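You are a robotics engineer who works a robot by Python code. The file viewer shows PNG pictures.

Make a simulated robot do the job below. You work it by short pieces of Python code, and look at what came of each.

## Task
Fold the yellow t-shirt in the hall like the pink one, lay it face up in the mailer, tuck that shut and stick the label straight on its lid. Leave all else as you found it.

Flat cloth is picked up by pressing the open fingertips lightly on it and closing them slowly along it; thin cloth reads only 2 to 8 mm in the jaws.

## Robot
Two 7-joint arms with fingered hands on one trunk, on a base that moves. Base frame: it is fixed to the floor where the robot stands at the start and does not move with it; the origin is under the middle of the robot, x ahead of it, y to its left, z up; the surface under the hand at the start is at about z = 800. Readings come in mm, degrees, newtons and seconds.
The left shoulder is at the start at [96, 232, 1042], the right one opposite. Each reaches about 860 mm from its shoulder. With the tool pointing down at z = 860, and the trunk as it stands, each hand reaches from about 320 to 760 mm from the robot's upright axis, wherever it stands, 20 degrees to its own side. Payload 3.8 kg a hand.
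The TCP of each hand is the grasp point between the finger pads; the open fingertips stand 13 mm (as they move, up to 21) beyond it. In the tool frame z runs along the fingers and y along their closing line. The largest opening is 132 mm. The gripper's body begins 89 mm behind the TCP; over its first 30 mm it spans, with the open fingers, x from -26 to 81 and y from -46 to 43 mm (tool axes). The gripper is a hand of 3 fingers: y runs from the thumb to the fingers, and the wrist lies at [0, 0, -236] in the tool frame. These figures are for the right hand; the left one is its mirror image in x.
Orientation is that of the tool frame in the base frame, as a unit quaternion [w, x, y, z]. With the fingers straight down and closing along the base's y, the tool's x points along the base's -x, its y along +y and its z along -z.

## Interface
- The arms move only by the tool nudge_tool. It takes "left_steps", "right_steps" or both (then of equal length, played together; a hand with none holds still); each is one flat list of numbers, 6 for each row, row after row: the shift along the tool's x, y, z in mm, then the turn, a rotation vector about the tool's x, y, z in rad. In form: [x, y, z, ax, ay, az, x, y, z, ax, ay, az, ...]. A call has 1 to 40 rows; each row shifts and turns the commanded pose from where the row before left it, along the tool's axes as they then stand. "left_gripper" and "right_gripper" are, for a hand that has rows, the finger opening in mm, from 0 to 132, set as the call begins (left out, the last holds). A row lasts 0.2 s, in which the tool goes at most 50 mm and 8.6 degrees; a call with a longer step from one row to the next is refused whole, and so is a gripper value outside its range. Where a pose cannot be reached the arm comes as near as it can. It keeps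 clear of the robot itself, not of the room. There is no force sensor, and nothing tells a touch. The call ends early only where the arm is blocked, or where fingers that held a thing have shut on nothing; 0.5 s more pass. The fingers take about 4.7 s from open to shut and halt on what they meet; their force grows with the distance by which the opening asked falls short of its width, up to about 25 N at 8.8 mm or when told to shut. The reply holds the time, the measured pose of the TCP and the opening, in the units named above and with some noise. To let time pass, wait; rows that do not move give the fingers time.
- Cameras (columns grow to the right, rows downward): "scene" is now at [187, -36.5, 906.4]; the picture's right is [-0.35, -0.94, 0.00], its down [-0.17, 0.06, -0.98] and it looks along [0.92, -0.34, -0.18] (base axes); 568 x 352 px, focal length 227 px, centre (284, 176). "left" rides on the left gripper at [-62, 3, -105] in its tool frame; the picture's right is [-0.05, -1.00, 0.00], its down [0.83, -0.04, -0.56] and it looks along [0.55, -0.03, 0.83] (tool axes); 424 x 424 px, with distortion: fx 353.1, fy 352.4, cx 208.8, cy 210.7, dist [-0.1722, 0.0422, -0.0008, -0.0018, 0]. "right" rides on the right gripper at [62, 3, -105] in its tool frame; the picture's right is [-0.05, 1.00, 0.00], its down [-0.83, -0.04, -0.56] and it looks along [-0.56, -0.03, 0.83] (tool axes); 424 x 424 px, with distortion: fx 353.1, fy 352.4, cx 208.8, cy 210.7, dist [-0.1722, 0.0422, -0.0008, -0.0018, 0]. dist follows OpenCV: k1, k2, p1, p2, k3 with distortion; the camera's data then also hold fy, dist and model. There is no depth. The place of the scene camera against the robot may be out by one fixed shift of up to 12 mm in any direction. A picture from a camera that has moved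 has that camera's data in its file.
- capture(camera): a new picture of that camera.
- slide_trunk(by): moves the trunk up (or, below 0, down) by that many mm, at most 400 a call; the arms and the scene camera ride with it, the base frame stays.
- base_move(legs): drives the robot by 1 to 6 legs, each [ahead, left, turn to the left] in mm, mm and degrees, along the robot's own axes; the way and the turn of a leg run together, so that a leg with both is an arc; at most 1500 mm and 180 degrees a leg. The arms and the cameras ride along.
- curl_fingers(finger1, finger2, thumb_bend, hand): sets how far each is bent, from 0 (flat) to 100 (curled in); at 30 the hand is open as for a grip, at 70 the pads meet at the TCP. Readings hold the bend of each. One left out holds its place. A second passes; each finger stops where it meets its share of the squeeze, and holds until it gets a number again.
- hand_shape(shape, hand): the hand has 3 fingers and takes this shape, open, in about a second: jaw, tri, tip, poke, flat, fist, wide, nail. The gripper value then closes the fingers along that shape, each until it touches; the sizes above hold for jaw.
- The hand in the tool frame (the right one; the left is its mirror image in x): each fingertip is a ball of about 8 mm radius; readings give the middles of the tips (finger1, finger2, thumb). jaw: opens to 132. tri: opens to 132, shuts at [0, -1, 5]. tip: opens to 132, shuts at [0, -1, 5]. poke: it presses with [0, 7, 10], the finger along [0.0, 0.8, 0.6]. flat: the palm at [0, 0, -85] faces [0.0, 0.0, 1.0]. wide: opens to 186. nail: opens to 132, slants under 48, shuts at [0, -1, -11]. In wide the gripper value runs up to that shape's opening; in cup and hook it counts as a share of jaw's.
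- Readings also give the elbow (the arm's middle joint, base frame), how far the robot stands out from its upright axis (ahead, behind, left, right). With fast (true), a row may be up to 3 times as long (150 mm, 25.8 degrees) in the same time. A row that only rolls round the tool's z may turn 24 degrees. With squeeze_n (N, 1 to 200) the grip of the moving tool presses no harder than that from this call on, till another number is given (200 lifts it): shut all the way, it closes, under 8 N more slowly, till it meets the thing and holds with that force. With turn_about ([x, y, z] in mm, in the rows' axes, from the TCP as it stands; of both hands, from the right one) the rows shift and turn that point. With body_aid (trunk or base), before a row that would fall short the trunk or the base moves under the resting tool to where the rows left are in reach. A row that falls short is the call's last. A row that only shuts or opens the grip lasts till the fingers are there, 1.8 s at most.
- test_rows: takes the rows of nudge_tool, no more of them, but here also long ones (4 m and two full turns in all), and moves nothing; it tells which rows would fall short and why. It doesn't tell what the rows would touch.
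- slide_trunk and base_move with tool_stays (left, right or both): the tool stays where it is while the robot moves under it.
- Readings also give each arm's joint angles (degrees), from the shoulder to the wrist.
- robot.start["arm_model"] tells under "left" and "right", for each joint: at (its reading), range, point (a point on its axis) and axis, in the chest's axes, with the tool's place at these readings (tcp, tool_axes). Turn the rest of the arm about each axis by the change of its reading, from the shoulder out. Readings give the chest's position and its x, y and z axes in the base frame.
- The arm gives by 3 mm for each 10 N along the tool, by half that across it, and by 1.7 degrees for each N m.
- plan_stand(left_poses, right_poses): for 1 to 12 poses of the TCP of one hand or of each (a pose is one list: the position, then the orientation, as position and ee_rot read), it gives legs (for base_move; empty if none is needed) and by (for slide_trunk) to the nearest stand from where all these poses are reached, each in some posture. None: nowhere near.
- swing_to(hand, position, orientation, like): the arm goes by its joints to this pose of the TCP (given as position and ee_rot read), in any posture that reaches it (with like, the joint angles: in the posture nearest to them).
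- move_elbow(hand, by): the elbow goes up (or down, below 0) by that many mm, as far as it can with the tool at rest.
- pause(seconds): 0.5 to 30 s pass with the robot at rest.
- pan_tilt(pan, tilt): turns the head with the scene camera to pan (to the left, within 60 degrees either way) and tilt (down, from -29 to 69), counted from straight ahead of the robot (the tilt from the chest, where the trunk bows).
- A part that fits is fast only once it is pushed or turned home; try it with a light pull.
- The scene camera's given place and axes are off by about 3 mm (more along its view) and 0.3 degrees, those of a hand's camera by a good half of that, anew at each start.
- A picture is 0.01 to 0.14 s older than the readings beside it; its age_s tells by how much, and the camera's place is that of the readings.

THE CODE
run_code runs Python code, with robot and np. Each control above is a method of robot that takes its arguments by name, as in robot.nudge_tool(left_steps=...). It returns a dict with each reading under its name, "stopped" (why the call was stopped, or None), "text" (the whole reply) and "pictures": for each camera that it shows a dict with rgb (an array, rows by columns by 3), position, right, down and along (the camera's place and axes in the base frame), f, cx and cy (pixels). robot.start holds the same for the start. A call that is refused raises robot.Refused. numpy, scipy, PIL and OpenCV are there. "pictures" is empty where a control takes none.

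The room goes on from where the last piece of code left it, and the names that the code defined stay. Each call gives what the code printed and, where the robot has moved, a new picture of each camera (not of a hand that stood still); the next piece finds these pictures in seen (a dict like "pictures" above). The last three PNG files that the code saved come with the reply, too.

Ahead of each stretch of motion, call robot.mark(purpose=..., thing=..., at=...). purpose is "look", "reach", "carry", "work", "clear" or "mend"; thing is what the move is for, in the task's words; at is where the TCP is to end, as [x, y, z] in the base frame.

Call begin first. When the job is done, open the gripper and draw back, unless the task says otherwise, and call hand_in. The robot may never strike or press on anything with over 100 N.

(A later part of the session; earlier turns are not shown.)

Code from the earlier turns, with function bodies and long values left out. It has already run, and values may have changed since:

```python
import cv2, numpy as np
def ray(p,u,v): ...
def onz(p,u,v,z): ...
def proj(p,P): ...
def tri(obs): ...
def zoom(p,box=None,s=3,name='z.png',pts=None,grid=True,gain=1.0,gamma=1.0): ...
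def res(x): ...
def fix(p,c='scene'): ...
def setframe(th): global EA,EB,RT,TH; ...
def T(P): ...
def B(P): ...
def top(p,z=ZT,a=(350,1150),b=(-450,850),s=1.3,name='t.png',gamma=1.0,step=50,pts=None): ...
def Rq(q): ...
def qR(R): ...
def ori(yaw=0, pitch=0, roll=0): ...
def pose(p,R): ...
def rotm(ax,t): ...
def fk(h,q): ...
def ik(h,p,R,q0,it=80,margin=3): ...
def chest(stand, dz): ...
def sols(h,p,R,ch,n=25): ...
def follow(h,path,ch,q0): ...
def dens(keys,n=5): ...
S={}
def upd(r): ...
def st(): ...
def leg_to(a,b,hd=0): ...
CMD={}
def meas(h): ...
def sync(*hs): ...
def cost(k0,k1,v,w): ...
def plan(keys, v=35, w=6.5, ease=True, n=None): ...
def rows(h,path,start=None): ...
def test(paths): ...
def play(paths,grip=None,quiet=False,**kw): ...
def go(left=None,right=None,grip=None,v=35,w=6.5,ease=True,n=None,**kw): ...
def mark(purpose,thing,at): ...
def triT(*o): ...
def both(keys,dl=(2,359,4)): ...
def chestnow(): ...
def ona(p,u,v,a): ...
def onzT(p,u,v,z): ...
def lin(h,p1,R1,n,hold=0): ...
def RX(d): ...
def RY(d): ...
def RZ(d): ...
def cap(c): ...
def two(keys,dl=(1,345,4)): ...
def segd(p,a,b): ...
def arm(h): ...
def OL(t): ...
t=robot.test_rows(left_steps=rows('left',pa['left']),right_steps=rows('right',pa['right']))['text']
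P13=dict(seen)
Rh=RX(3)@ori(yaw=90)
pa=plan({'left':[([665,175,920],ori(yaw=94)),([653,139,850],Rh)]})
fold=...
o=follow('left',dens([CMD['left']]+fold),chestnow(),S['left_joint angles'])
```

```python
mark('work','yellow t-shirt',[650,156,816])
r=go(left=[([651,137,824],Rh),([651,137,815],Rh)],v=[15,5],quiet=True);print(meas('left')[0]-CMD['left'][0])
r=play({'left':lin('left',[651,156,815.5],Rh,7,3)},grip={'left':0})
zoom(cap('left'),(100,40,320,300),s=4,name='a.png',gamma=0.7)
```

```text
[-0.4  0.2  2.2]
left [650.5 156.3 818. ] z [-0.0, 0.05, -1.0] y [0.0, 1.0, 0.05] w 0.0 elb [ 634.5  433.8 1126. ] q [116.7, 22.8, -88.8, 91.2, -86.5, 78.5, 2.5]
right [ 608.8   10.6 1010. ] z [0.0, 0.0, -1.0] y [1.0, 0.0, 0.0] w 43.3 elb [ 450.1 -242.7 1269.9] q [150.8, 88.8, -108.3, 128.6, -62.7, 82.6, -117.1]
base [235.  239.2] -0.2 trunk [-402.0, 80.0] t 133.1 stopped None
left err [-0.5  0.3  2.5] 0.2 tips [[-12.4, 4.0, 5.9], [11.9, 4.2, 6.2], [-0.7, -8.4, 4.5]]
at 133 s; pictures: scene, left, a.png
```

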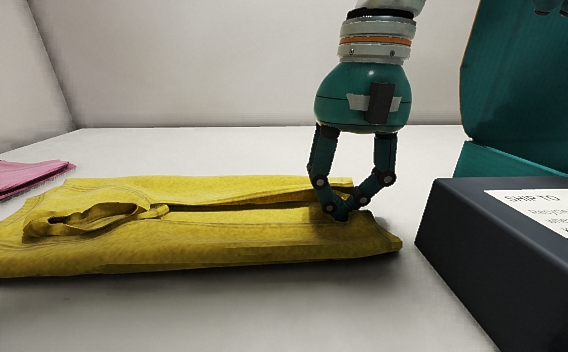

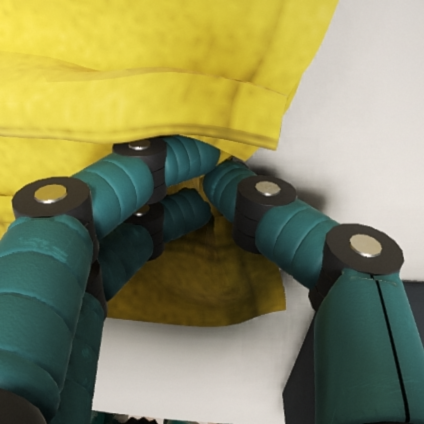

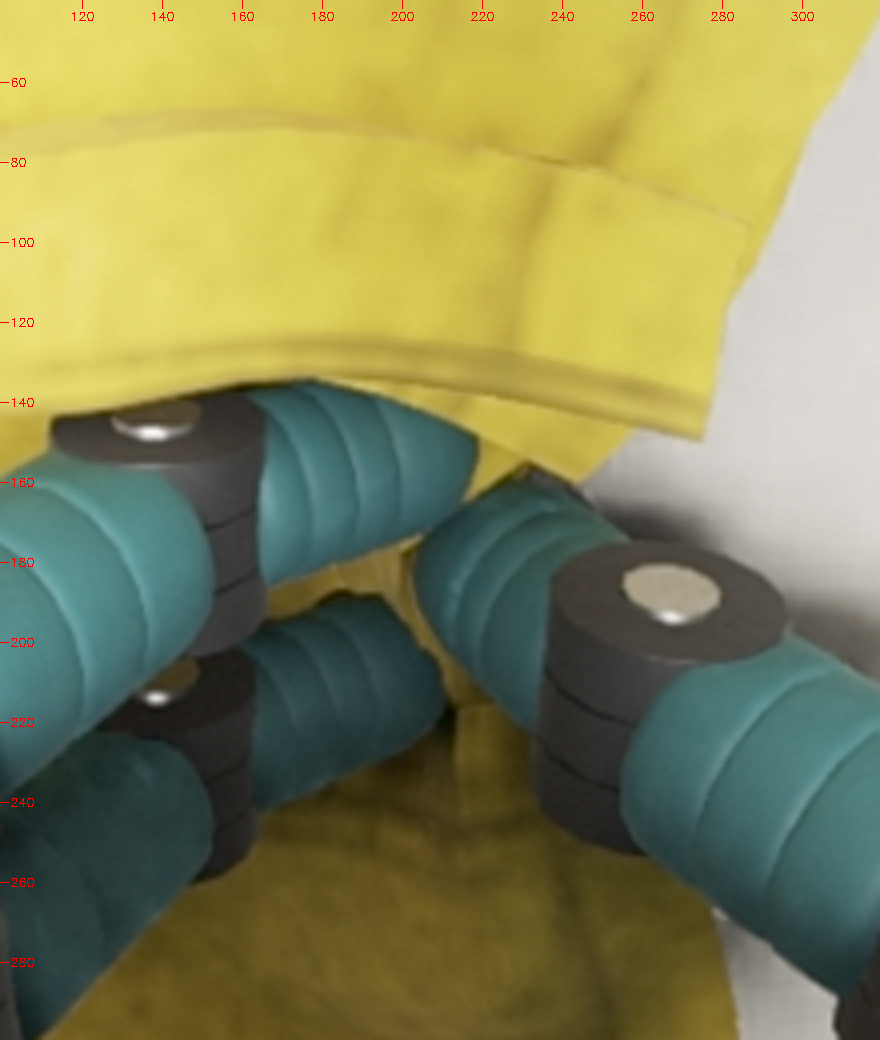

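```python
mark('work','yellow t-shirt',[652,172,880])
r=go(left=[([651,158,845],Rh),([652,172,880],ori(yaw=90))],v=16)
```

```text
left [651.7 172.8 880. ] z [0.0, 0.0, -1.0] y [0.0, 1.0, 0.0] w 0.0 elb [ 634.   467.6 1159. ] q [120.2, 30.1, -83.8, 97.5, -82.3, 81.1, 2.2]
right [ 609.1   10.4 1010.1] z [0.0, 0.0, -1.0] y [1.0, 0.0, 0.0] w 43.3 elb [ 450.1 -242.7 1269.9] q [150.8, 88.8, -108.3, 128.6, -62.6, 82.7, -117.1]
base [235.  239.2] -0.2 trunk [-402.0, 80.0] t 135.2 stopped None
left err [-0.3  0.8  0. ] 0.2 tips [[-11.5, 2.2, 4.9], [12.1, 5.0, 6.6], [0.2, -8.3, 5.6]]
at 135 s; pictures: scene, left
```

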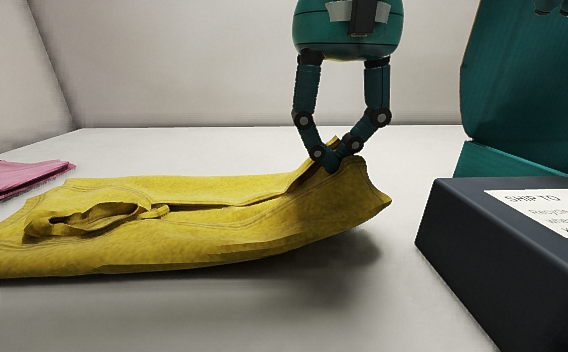

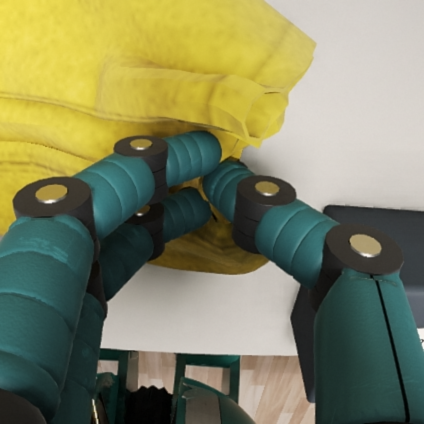

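```python
mark('work','yellow t-shirt',[659,430,945])
r=go(left=[([654,230,948],ori(yaw=90)),([657,335,988],ori(yaw=90)),([659,430,948],RX(-6)@ori(yaw=90))],v=22)
```

```text
left [658.9 431.5 947.2] z [-0.0, -0.1, -0.99] y [-0.0, 0.99, -0.1] w 0.0 elb [ 515.7  718.  1188. ] q [112.6, 80.6, -75.7, 122.0, -73.6, 82.2, -23.5]
right [ 609.    10.6 1010.1] z [0.0, 0.0, -1.0] y [1.0, 0.0, 0.0] w 43.3 elb [ 450.1 -242.7 1269.9] q [150.8, 88.8, -108.3, 128.6, -62.7, 82.6, -117.1]
base [235.  239.2] -0.2 trunk [-402.0, 80.0] t 139.0 stopped None
left err [-0.1  1.5 -0.8] 0.2 tips [[-11.5, 2.2, 4.9], [12.1, 5.0, 6.6], [0.2, -8.3, 5.6]]
at 139 s; pictures: scene, left
```

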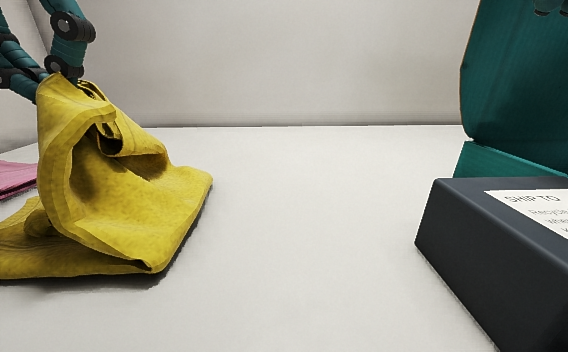

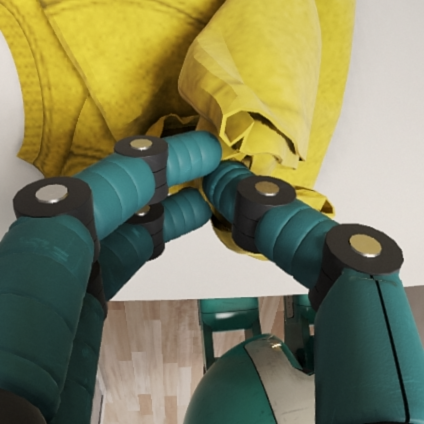

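```python
P14=dict(seen)
zoom(P14['scene'],(0,50,240,300),s=5,name='a.png',gamma=0.8)
zoom(P14['left'],(100,0,380,300),s=4,name='b.png',gamma=0.9)
top(P14['left'],z=812,a=(520,800),b=(280,600),s=3,name='c.png')
```

```text
at 139 s; pictures: a.png, b.png, c.png
```

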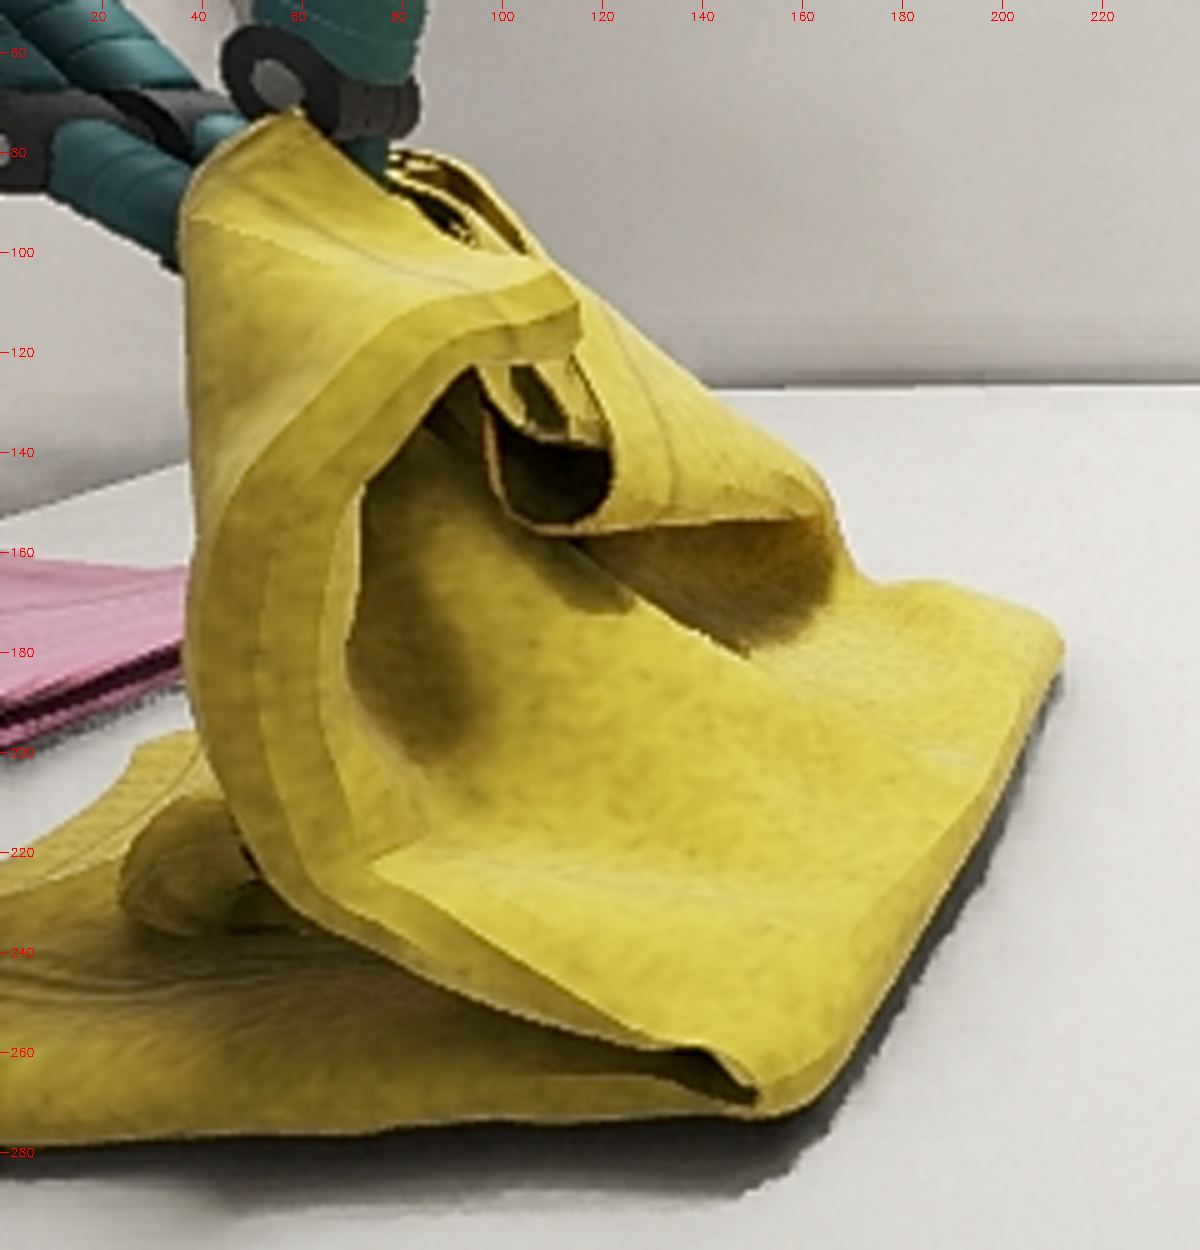

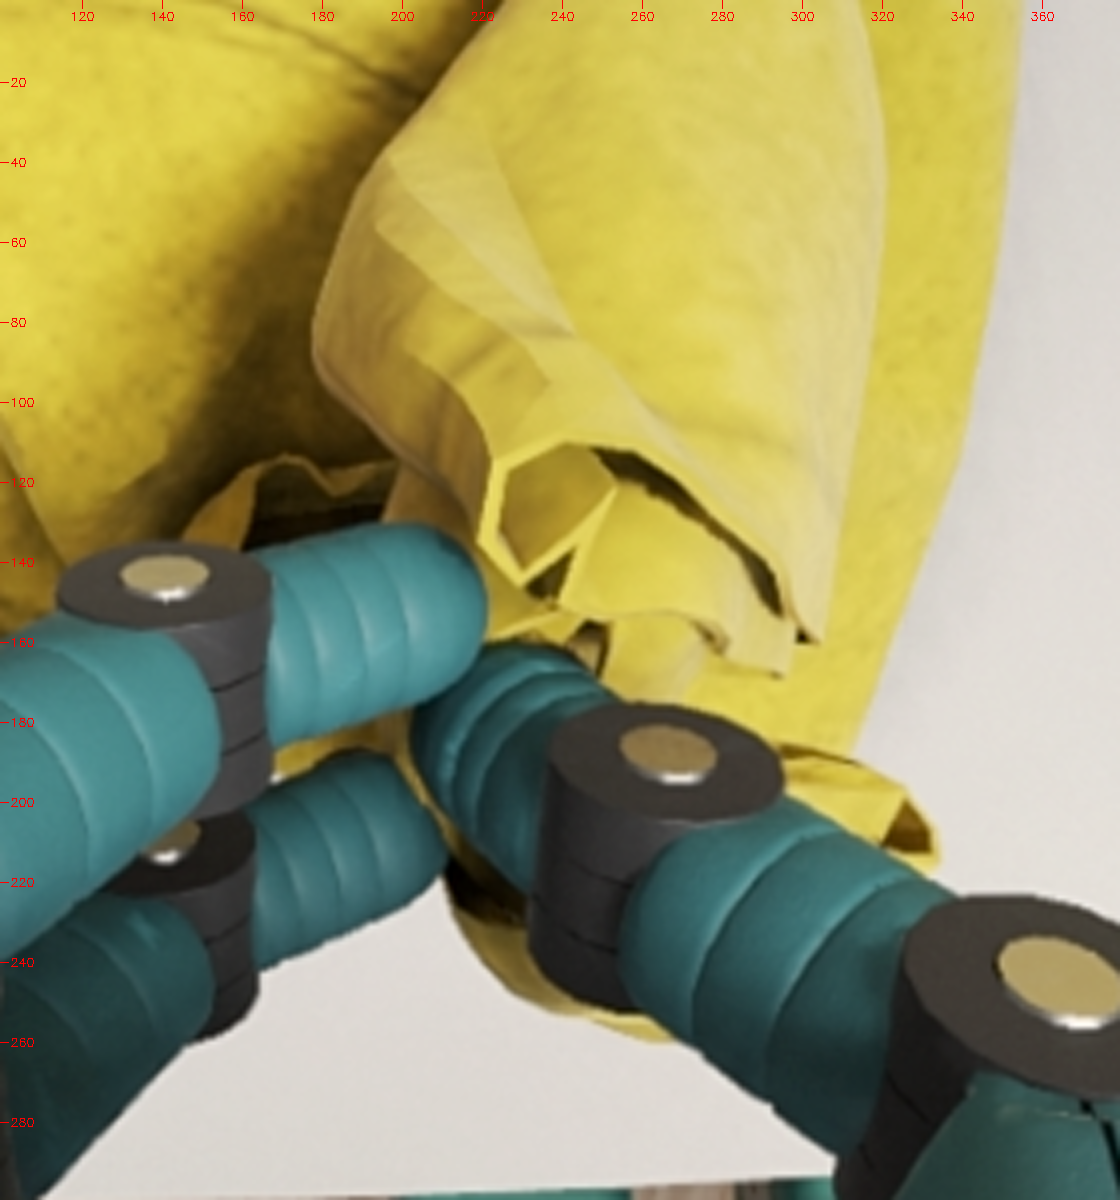

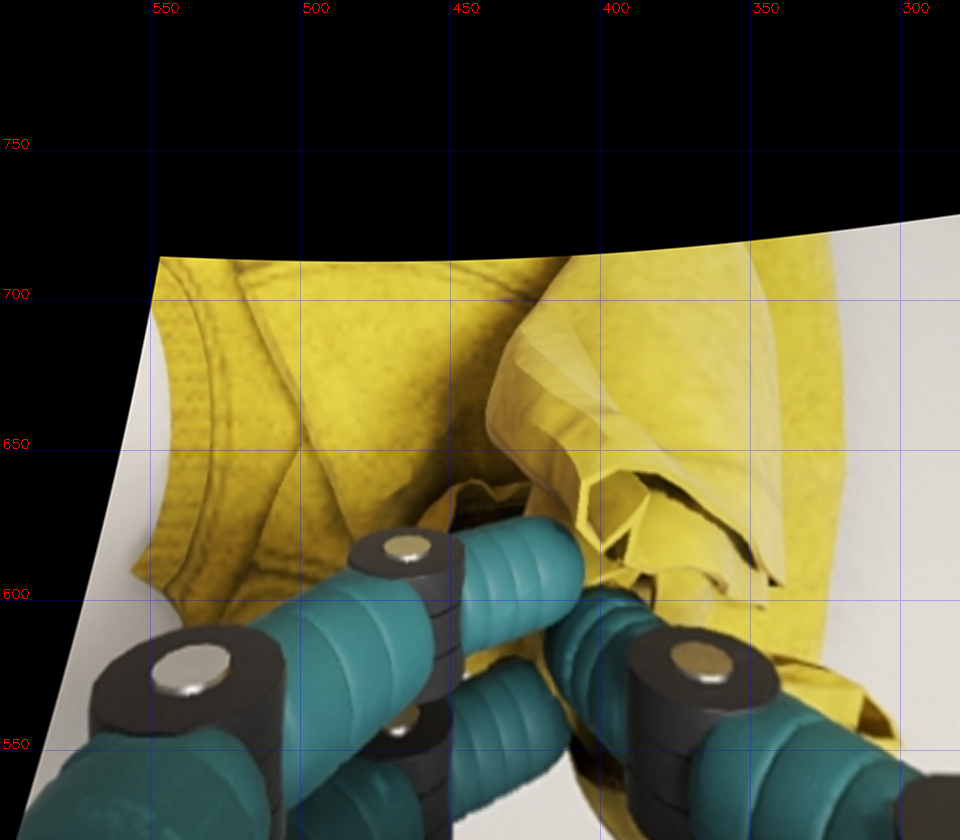

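```python
ks=[([660,478,912],RX(-16)@ori(yaw=90)),([661,510,868],RX(-26)@ori(yaw=90)),([661,523,836],RX(-32)@ori(yaw=90))]
pa=plan({'left':ks},v=22);test(pa)
o=follow('left',pa['left'],chestnow(),S['left_joint angles'])
for q,e,pts in o[1::2]+o[-1:]: print(q,round(e,1),pts[3],pts[5])
if max(p[3][1] for q,e,p in o)<782:
    mark('work','yellow t-shirt',[661,523,836]);r=play(pa)
```

```text
every row is in reach
left fingertips at the last pose, as now bent (base frame): [[825.0, 211.0, 830.0], [804.0, 222.0, 828.0], [811.0, 208.0, 835.0]]
[108.8  85.8 -75.4 122.5 -72.8  77.6 -29.3] 0.0 [ 491.7  737.4 1182.4] [ 659.4  490.  1168.7]
[101.5  93.4 -76.2 121.6 -69.8  68.6 -41.4] 0.0 [ 453.4  761.6 1174.9] [ 660.1  548.9 1135.5]
[ 93.6  97.9 -78.2 118.1 -63.4  59.2 -56.2] 0.1 [ 427.9  774.2 1168.1] [ 660.9  603.2 1091.1]
[ 87.   98.6 -80.3 113.6 -55.4  52.7 -70.2] 0.1 [ 420.3  778.9 1158.7] [ 661.   641.5 1046.2]
[ 85.6  98.4 -80.6 112.6 -53.5  51.7 -73.2] 0.0 [ 420.2  779.4 1155.9] [ 661.1  648.3 1036.5]
STOPPED stopped in row 8 (left hand): the arm was blocked; the commanded pose is now the measured one
time_s: 141.3
left_position: [806.5, 198.0, 879.9]
left_ee_rot: [-0.041, 0.2, 0.959, -0.197]
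left_gripper_width: 0.0
left_shape: jaw
left_bend: [72.0, 71.0, 70.0]
left_fingertips: [[-11.5, 2.2, 4.9], [12.1, 5.0, 6.6], [0.2, -8.3, 5.6]]
left_joint angles: [93.6, 97.5, -76.7, 118.7, -64.7, 60.7, -54.1]
left_elbow: [701.9, 538.1, 1168.2]
right_position: [562.8, -233.4, 1010.0]
right_ee_rot: [0.001, 0.836, 0.549, 0.002]
right_gripper_width: 43.3
right_shape: jaw
right_bend: [57.0, 57.0, 57.0]
right_fingertips: [[11.4, 29.1, 5.7], [-11.7, 29.4, 5.2], [0.3, -29.0, 4.0]]
right_joint angles: [150.8, 88.8, -108.3, 128.6, -62.7, 82.6, -117.1]
right_elbow: [316.0, -402.0, 1269.9]
left joints allow a turn about the tool's z of: [120.0, -230.0]
trunk travel left (down, up): [-402.0, 80.0]
robot x, y, heading: [310.9, 125.7, -23.7]
stands out: [510.0, 280.0, 610.0, 560.0]
chest position: [341.3, 114.8, 1102.9]
chest axes: [[0.8401, -0.3661, -0.4003], [0.3996, 0.9167, 0.0002], [0.3669, -0.1601, 0.9164]]
head pan, tilt: [-3.0, 25.0]
stopped in row 8 (left hand): the arm was blocked; the commanded pose is now the measured one
left [660.7 503.2 879.9] z [-0.0, -0.39, -0.92] y [0.0, 0.92, -0.39] w 0.0 elb [ 429.1  773.4 1168.2] q [93.6, 97.5, -76.7, 118.7, -64.7, 60.7, -54.1]
right [ 609.2   10.4 1010. ] z [0.0, 0.0, -1.0] y [1.0, 0.0, 0.0] w 43.3 elb [ 450.1 -242.7 1269.9] q [150.8, 88.8, -108.3, 128.6, -62.7, 82.6, -117.1]
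base [235.  239.2] -0.2 trunk [-402.0, 80.0] t 141.3 stopped stopped in row 8 (left hand): the arm was blocked; the commanded pose is now the measured one
left err [0. 0. 0.] 0.0 tips [[-11.5, 2.2, 4.9], [12.1, 5.0, 6.6], [0.2, -8.3, 5.6]]
at 141 s; pictures: scene, left
```

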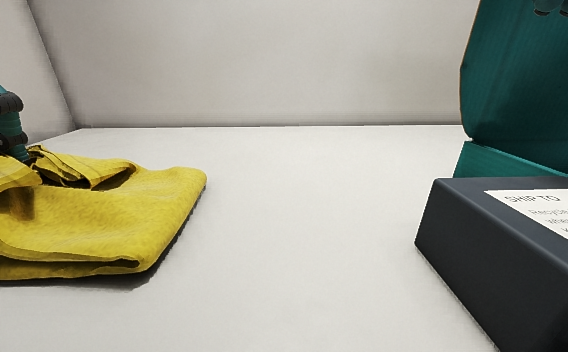

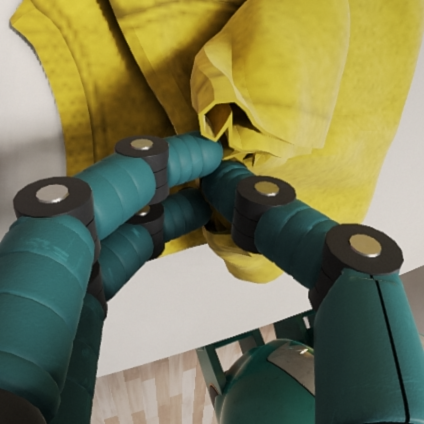

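```python
mark('mend','yellow t-shirt',[661,503,880])
upd(robot.base_move(legs=[leg_to(235,160)],tool_stays='left'));st();sync();print(S['stands out'])
ks=[([661,516,858],RX(-24)@ori(yaw=90)),([661,523,836],RX(-25)@ori(yaw=90))]
pa=plan({'left':ks},v=16)
o=follow('left',pa['left'],chestnow(),S['left_joint angles'])
for q,e,pts in o[-1:]: print(q,round(e,1),pts[3],pts[5])
if max(p[3][1] for q,e,p in o)<755:
    mark('work','yellow t-shirt',[661,523,836]);r=play(pa);print(S['stands out'])
```

```text
left [661.5 498.9 880.6] z [0.0, -0.39, -0.92] y [0.0, 0.92, -0.39] w 0.0 elb [ 394.4  700.4 1178.1] q [89.1, 104.2, -76.4, 110.9, -57.7, 63.9, -70.7]
right [ 609.   -71.7 1010.1] z [0.0, 0.0, -1.0] y [1.0, 0.0, 0.0] w 43.3 elb [ 449.8 -324.5 1270.1] q [150.8, 88.8, -108.3, 128.6, -62.7, 82.6, -117.1]
base [234.2 162.5] -0.2 trunk [-402.0, 80.0] t 143.7 stopped None
[510.0, 280.0, 620.0, 560.0]
[ 83.9 103.  -79.9 106.3 -55.   58.7 -80. ] 0.1 [ 397.5  701.7 1167.9] [ 661.   622.8 1050.3]
left [660.5 523.5 835.8] z [-0.0, -0.43, -0.9] y [0.0, 0.9, -0.43] w 0.0 elb [ 397.7  703.  1167.1] q [83.0, 103.0, -79.0, 106.1, -54.7, 58.9, -80.3]
right [ 608.9  -70.8 1010.2] z [0.0, 0.0, -1.0] y [1.0, 0.0, 0.0] w 43.3 elb [ 450.2 -323.3 1269.9] q [150.8, 88.8, -108.3, 128.6, -62.7, 82.6, -117.1]
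base [234.3 162.7] -0.2 trunk [-402.0, 80.0] t 145.4 stopped None
left err [-0.5  0.5 -0.2] 0.3 tips [[-11.5, 2.2, 4.9], [11.7, 3.9, 5.5], [0.2, -8.3, 5.6]]
[510.0, 280.0, 620.0, 560.0]
at 146 s; pictures: scene, right, left
```

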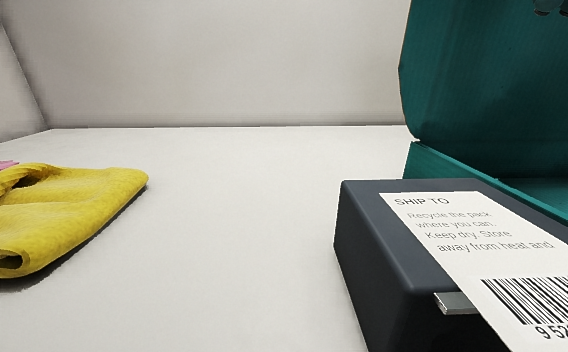

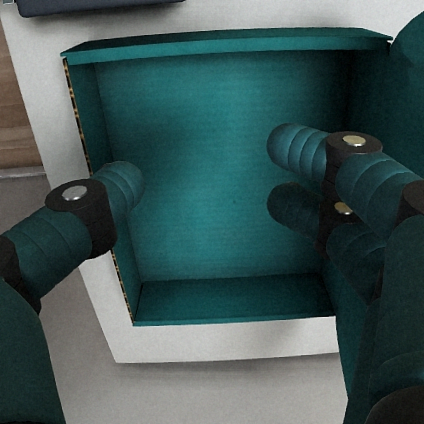

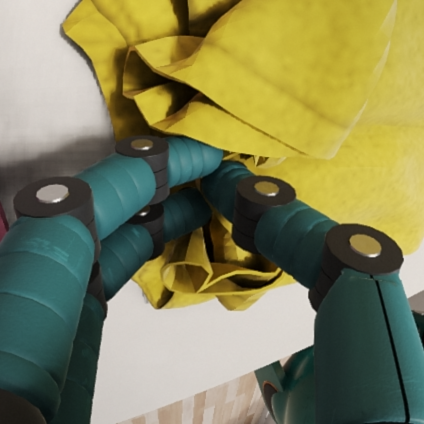

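```python
mark('clear','yellow t-shirt',[690,490,980])
r=play({'left':lin('left',[661,527,842],RX(-20)@ori(yaw=90),7)},grip={'left':45},quiet=True)
r=go(left=[([661,530,880],RX(-12)@ori(yaw=90)),([700,470,975],RY(-15)@ori(yaw=90))],grip={'left':110})
upd(robot.pan_tilt(pan=40,tilt=28))
```

```text
left [700.7 471.2 974.6] z [0.26, -0.0, -0.97] y [-0.0, 1.0, -0.0] w 110.3 elb [ 431.   686.  1191.2] q [103.7, 97.5, -66.8, 123.0, -84.6, 81.3, -37.8]
right [ 608.9  -70.8 1010. ] z [0.0, 0.0, -1.0] y [1.0, 0.0, 0.0] w 43.3 elb [ 450.2 -323.2 1270.8] q [150.6, 88.7, -108.4, 128.6, -62.8, 82.5, -117.1]
base [234.2 162.7] -0.2 trunk [-402.0, 80.0] t 149.2 stopped None
left err [ 0.7  1.2 -0.4] 0.3 tips [[-12.8, 62.3, 5.0], [11.5, 62.0, 6.4], [-0.1, -63.4, 4.6]]
at 151 s; pictures: scene, left
```

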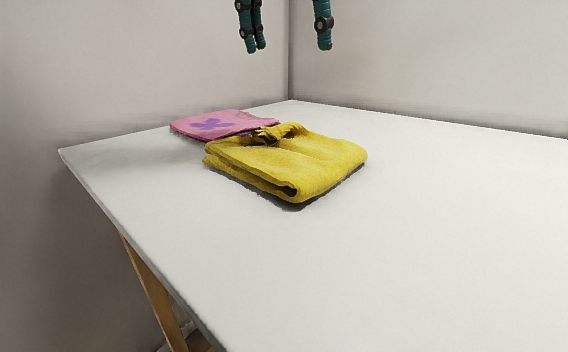

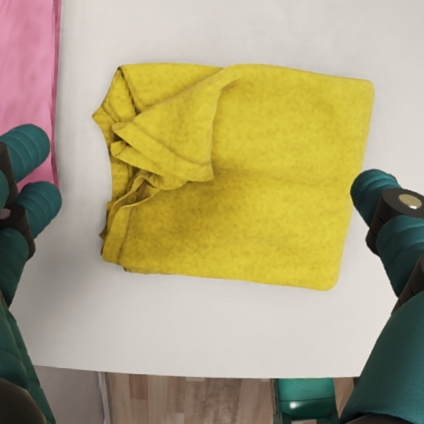

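```python
P15=dict(seen)
top(P15['left'],z=825,a=(540,790),b=(300,600),s=4,name='a.png',step=20)
zoom(P15['scene'],(190,100,380,220),s=8,name='b.png')
zoom(P15['left'],(80,50,260,280),s=5,name='c.png')
```

```text
at 151 s; pictures: a.png, b.png, c.png
```

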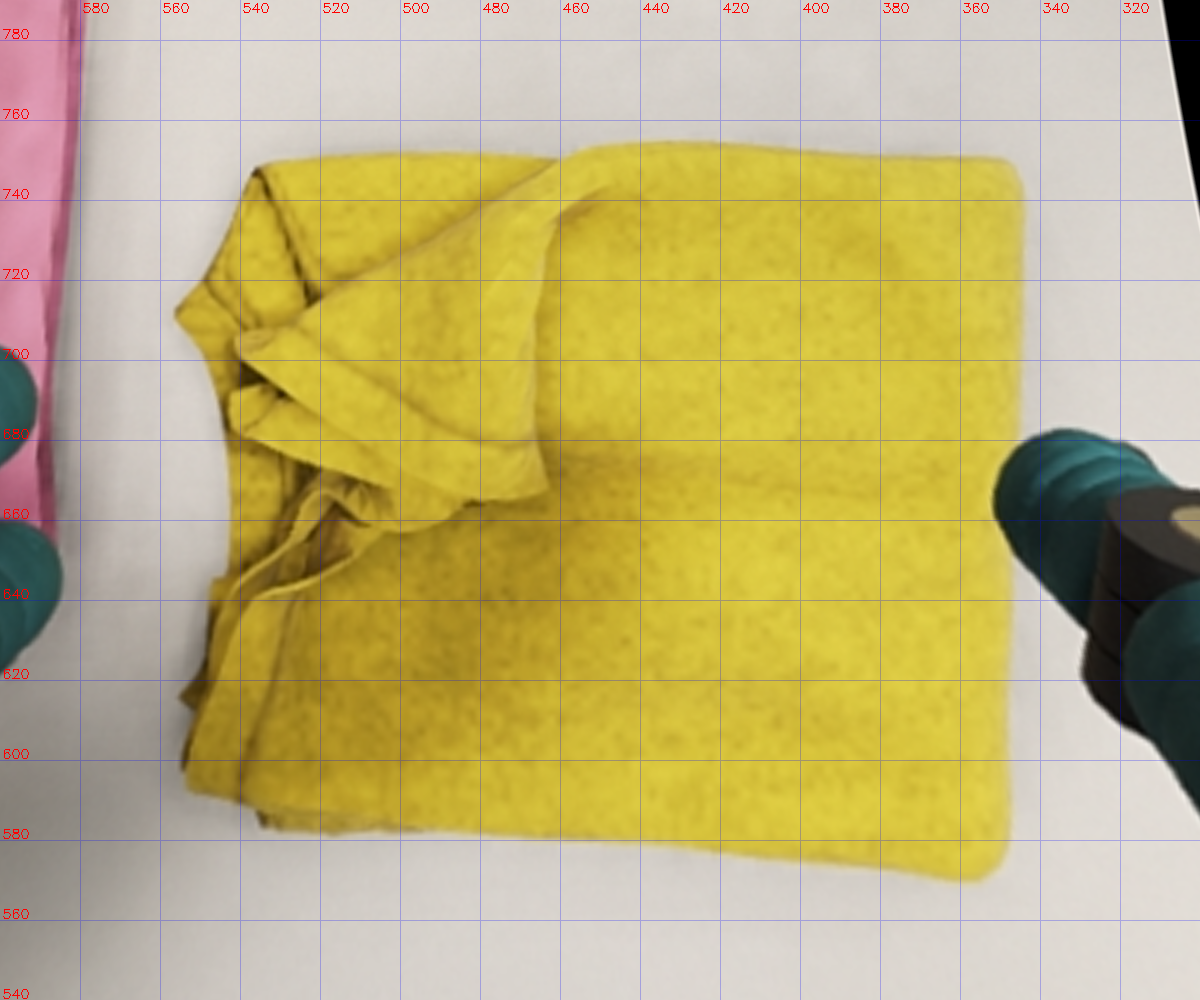

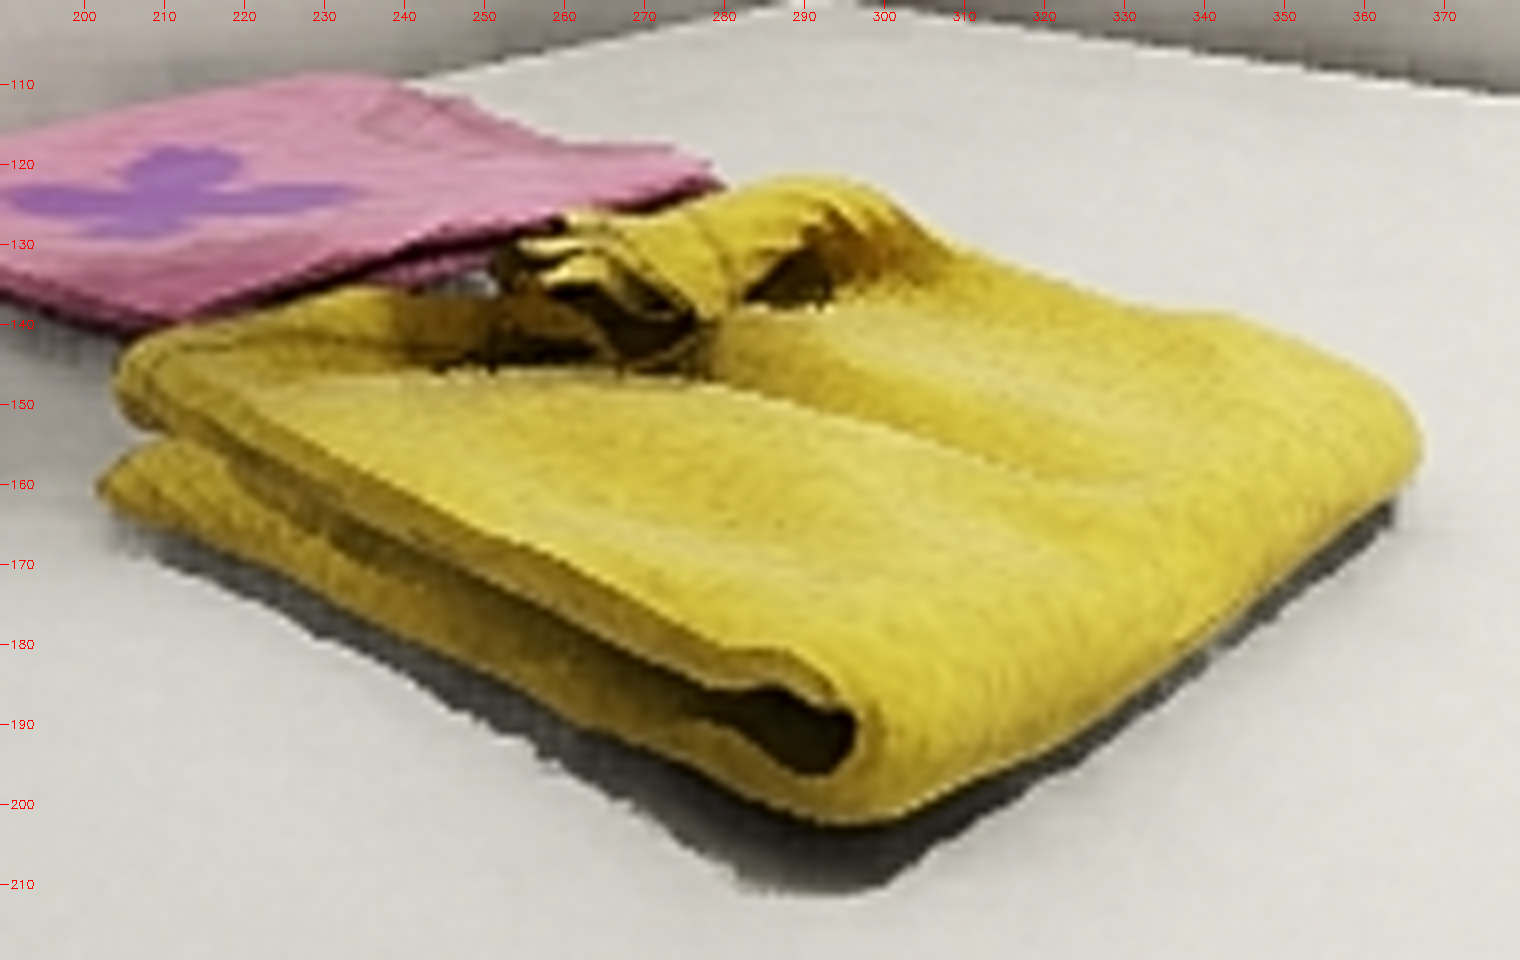

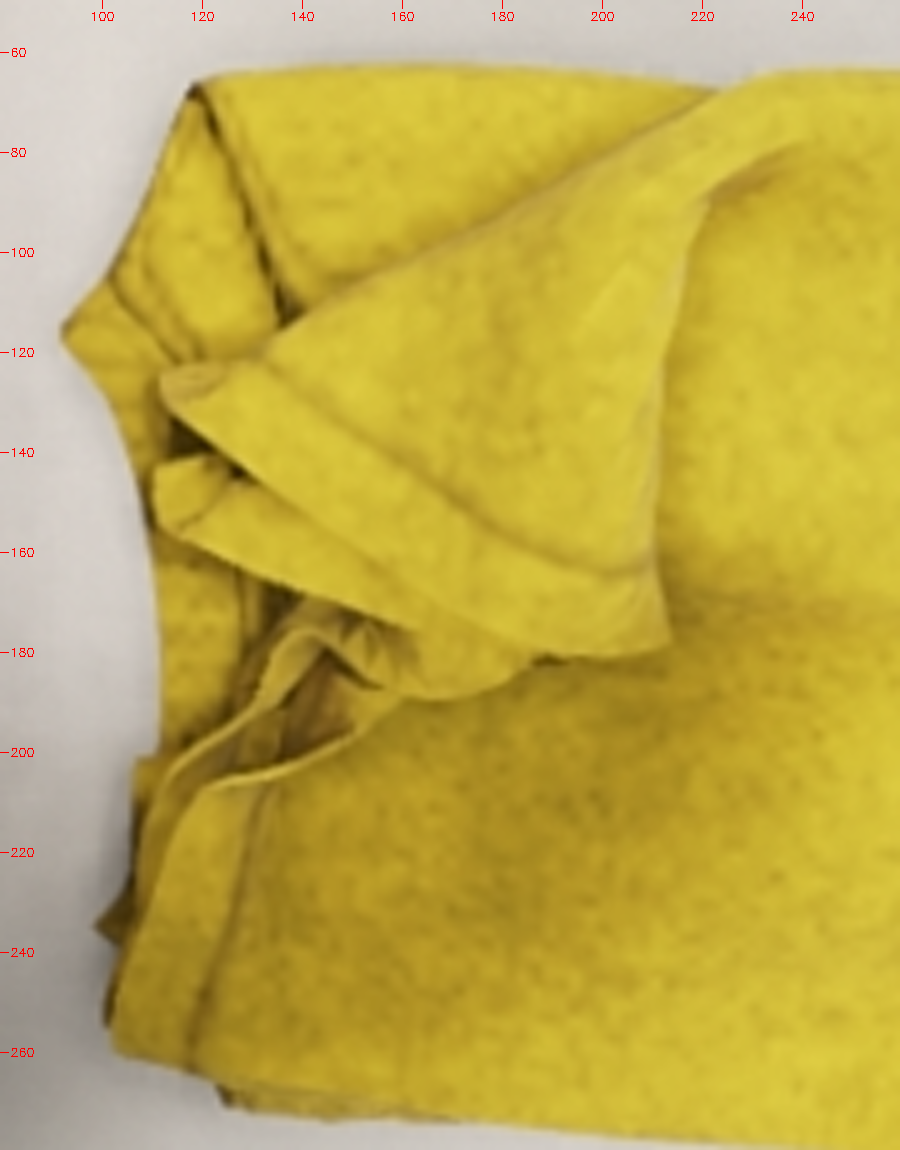

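```python
def tips(h):
    p,R=meas(h);return np.array(S[h+'_fingertips'])@R.T+p
sc=P15['scene'];lf=P15['left']
uv=proj(fix(sc),B(tips('left')));print(uv)
zoom(sc,(220,0,350,70),s=9,name='a.png',pts=uv)
for n,a,b in [('tip',(280,140),(214,178)),('collarcorner',(202,160),(124,270)),('hemnear',(204,147),(102,259)),('farfold',(367,156),(375,85)),('lip',(259,127),(112,126))]:
    print(n,triT((sc,*a),(lf,*b)))
for z in (820,830,840): print(z,onzT(lf,214,178,z),onzT(sc,280,140,z))
```

```text
[[263.4  41.9]
 [253.6  46.9]
 [325.6  40.3]]
tip (array([670.1, 462.1, 830.6]), [1.2, 1.2])
collarcorner (array([572.4, 540.1, 805.3]), [0.7, 0.7])
hemnear (array([589.2, 556.3, 818.4]), [1.0, 1.0])
farfold (array([747.3, 339.8, 811.1]), [2.2, 2.2])
lip (array([704. , 541.4, 829.9]), [1.9, 1.9])
820 [666.8 462.5 820. ] [693.8 481.2 820. ]
830 [669.2 463.  830. ] [671.9 462.1 830. ]
840 [671.6 463.4 840. ] [650.  443.1 840. ]
at 151 s; pictures: a.png
```

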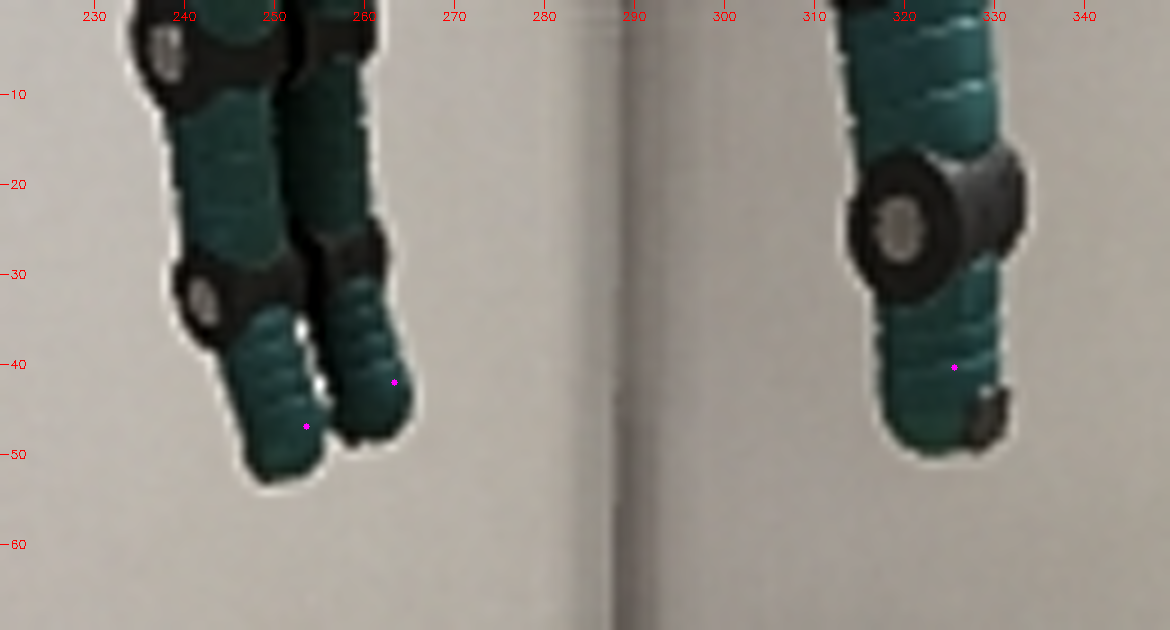

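```python
Rd=RZ(45)@ori(pitch=5)
mark('mend','yellow t-shirt',[679,472,839])
pa=plan({'left':[([680,472,890],Rd),([679,472,839],Rd)]},n=15);test(pa)
r=play(pa,grip={'left':36})
zoom(cap('left'),(60,40,380,330),s=3,name='a.png',gamma=0.8);zoom(cap('scene'),(190,80,380,220),s=6,name='b.png')
```

```text
every row is in reach
left fingertips at the last pose, as now bent (base frame): [[873.0, 174.0, 839.0], [865.0, 197.0, 838.0], [752.0, 139.0, 828.0]]
left [679.2 472.4 839. ] z [0.06, 0.06, -1.0] y [0.7, 0.71, 0.08] w 36.6 elb [ 471.9  675.3 1145. ] q [92.5, 88.5, -75.5, 120.7, -93.6, 77.1, -79.4]
right [ 608.9  -70.8 1010.4] z [0.0, 0.0, -1.0] y [1.0, 0.0, 0.0] w 43.3 elb [ 449.3 -323.8 1270.1] q [150.9, 88.8, -108.3, 128.6, -62.6, 82.7, -117.1]
base [234.3 162.7] -0.2 trunk [-402.0, 80.0] t 154.0 stopped None
left err [0.2 0.4 0. ] 0.1 tips [[-12.0, 26.0, 4.5], [11.9, 26.0, 5.0], [0.1, -27.1, 4.1]]
at 154 s; pictures: scene, left, a.png, b.png
```

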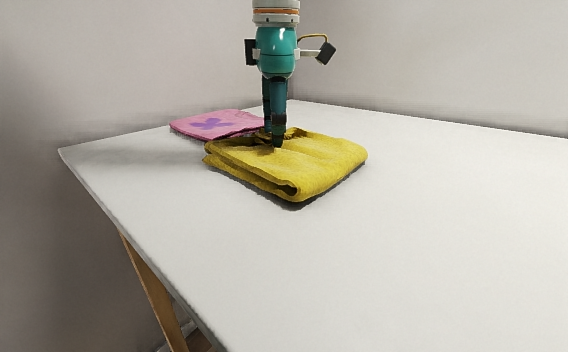

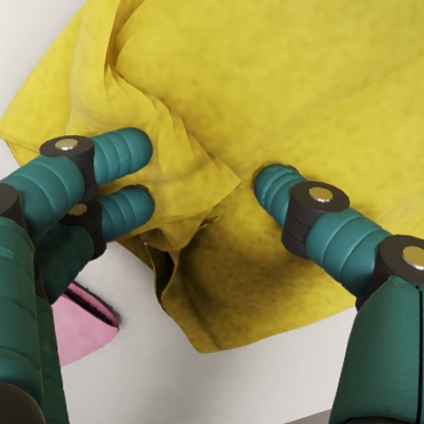

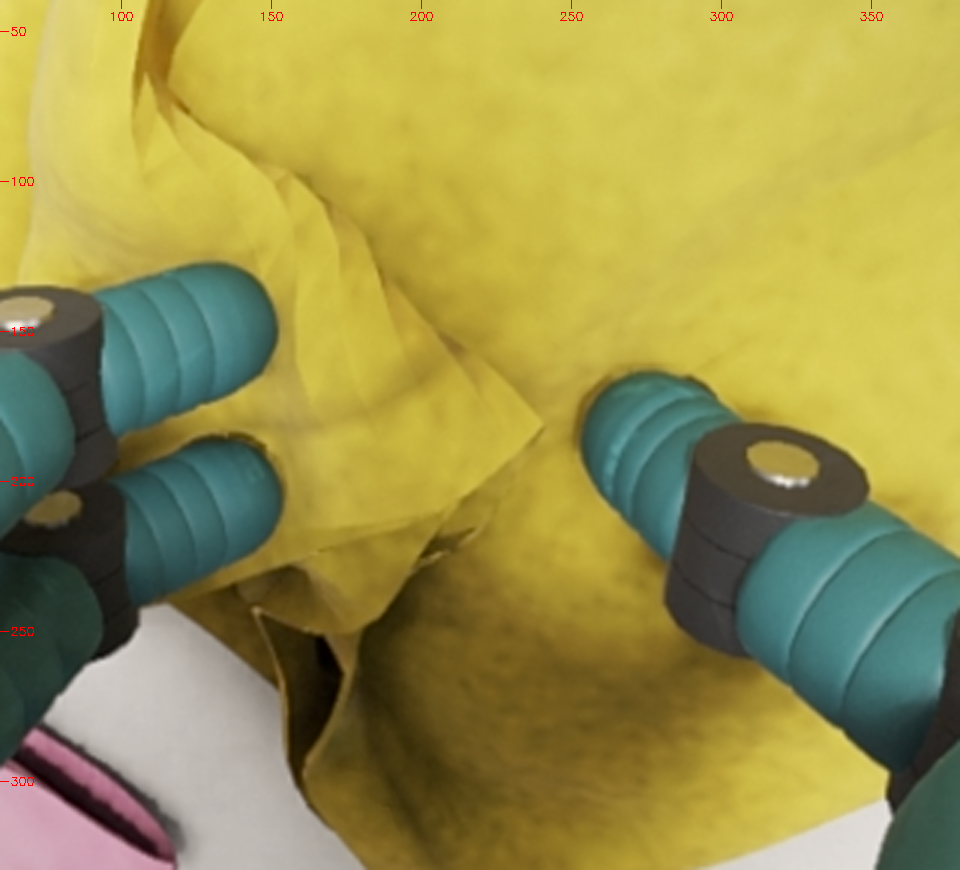

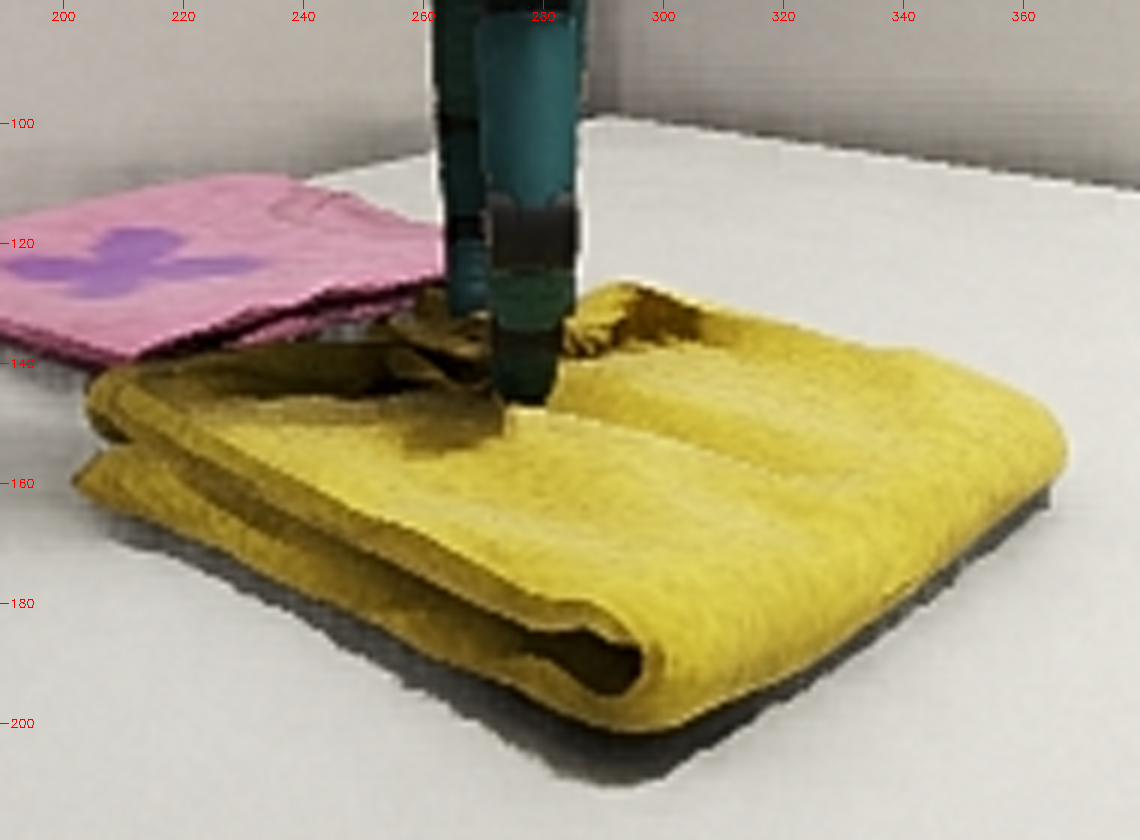

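```python
r=play({'left':lin('left',[681,474,841],Rd,6,3)},grip={'left':0},quiet=True)
r=go(left=[([688,481,862],Rd),([705,498,874],RZ(45)@ori(pitch=0))],v=12)
zoom(cap('left'),(60,40,380,330),s=3,name='a.png',gamma=0.8);zoom(cap('scene'),(190,80,380,220),s=6,name='b.png')
```

```text
left [705.2 498.5 873.5] z [0.0, 0.0, -1.0] y [0.7, 0.71, 0.0] w 0.0 elb [ 468.2  675.7 1152.9] q [94.4, 89.6, -72.6, 109.9, -83.6, 80.9, -92.1]
right [ 609.   -70.9 1010.2] z [0.0, 0.0, -1.0] y [1.0, 0.0, 0.0] w 43.3 elb [ 450.2 -323.3 1269.9] q [150.9, 88.8, -108.3, 128.6, -62.6, 82.7, -117.1]
base [234.3 162.7] -0.2 trunk [-402.0, 80.0] t 159.9 stopped None
left err [ 0.2  0.5 -0.5] 0.3 tips [[-11.3, 3.8, 6.5], [12.0, 4.8, 5.1], [-0.1, -10.0, 4.4]]
at 160 s; pictures: scene, left, a.png, b.png
```

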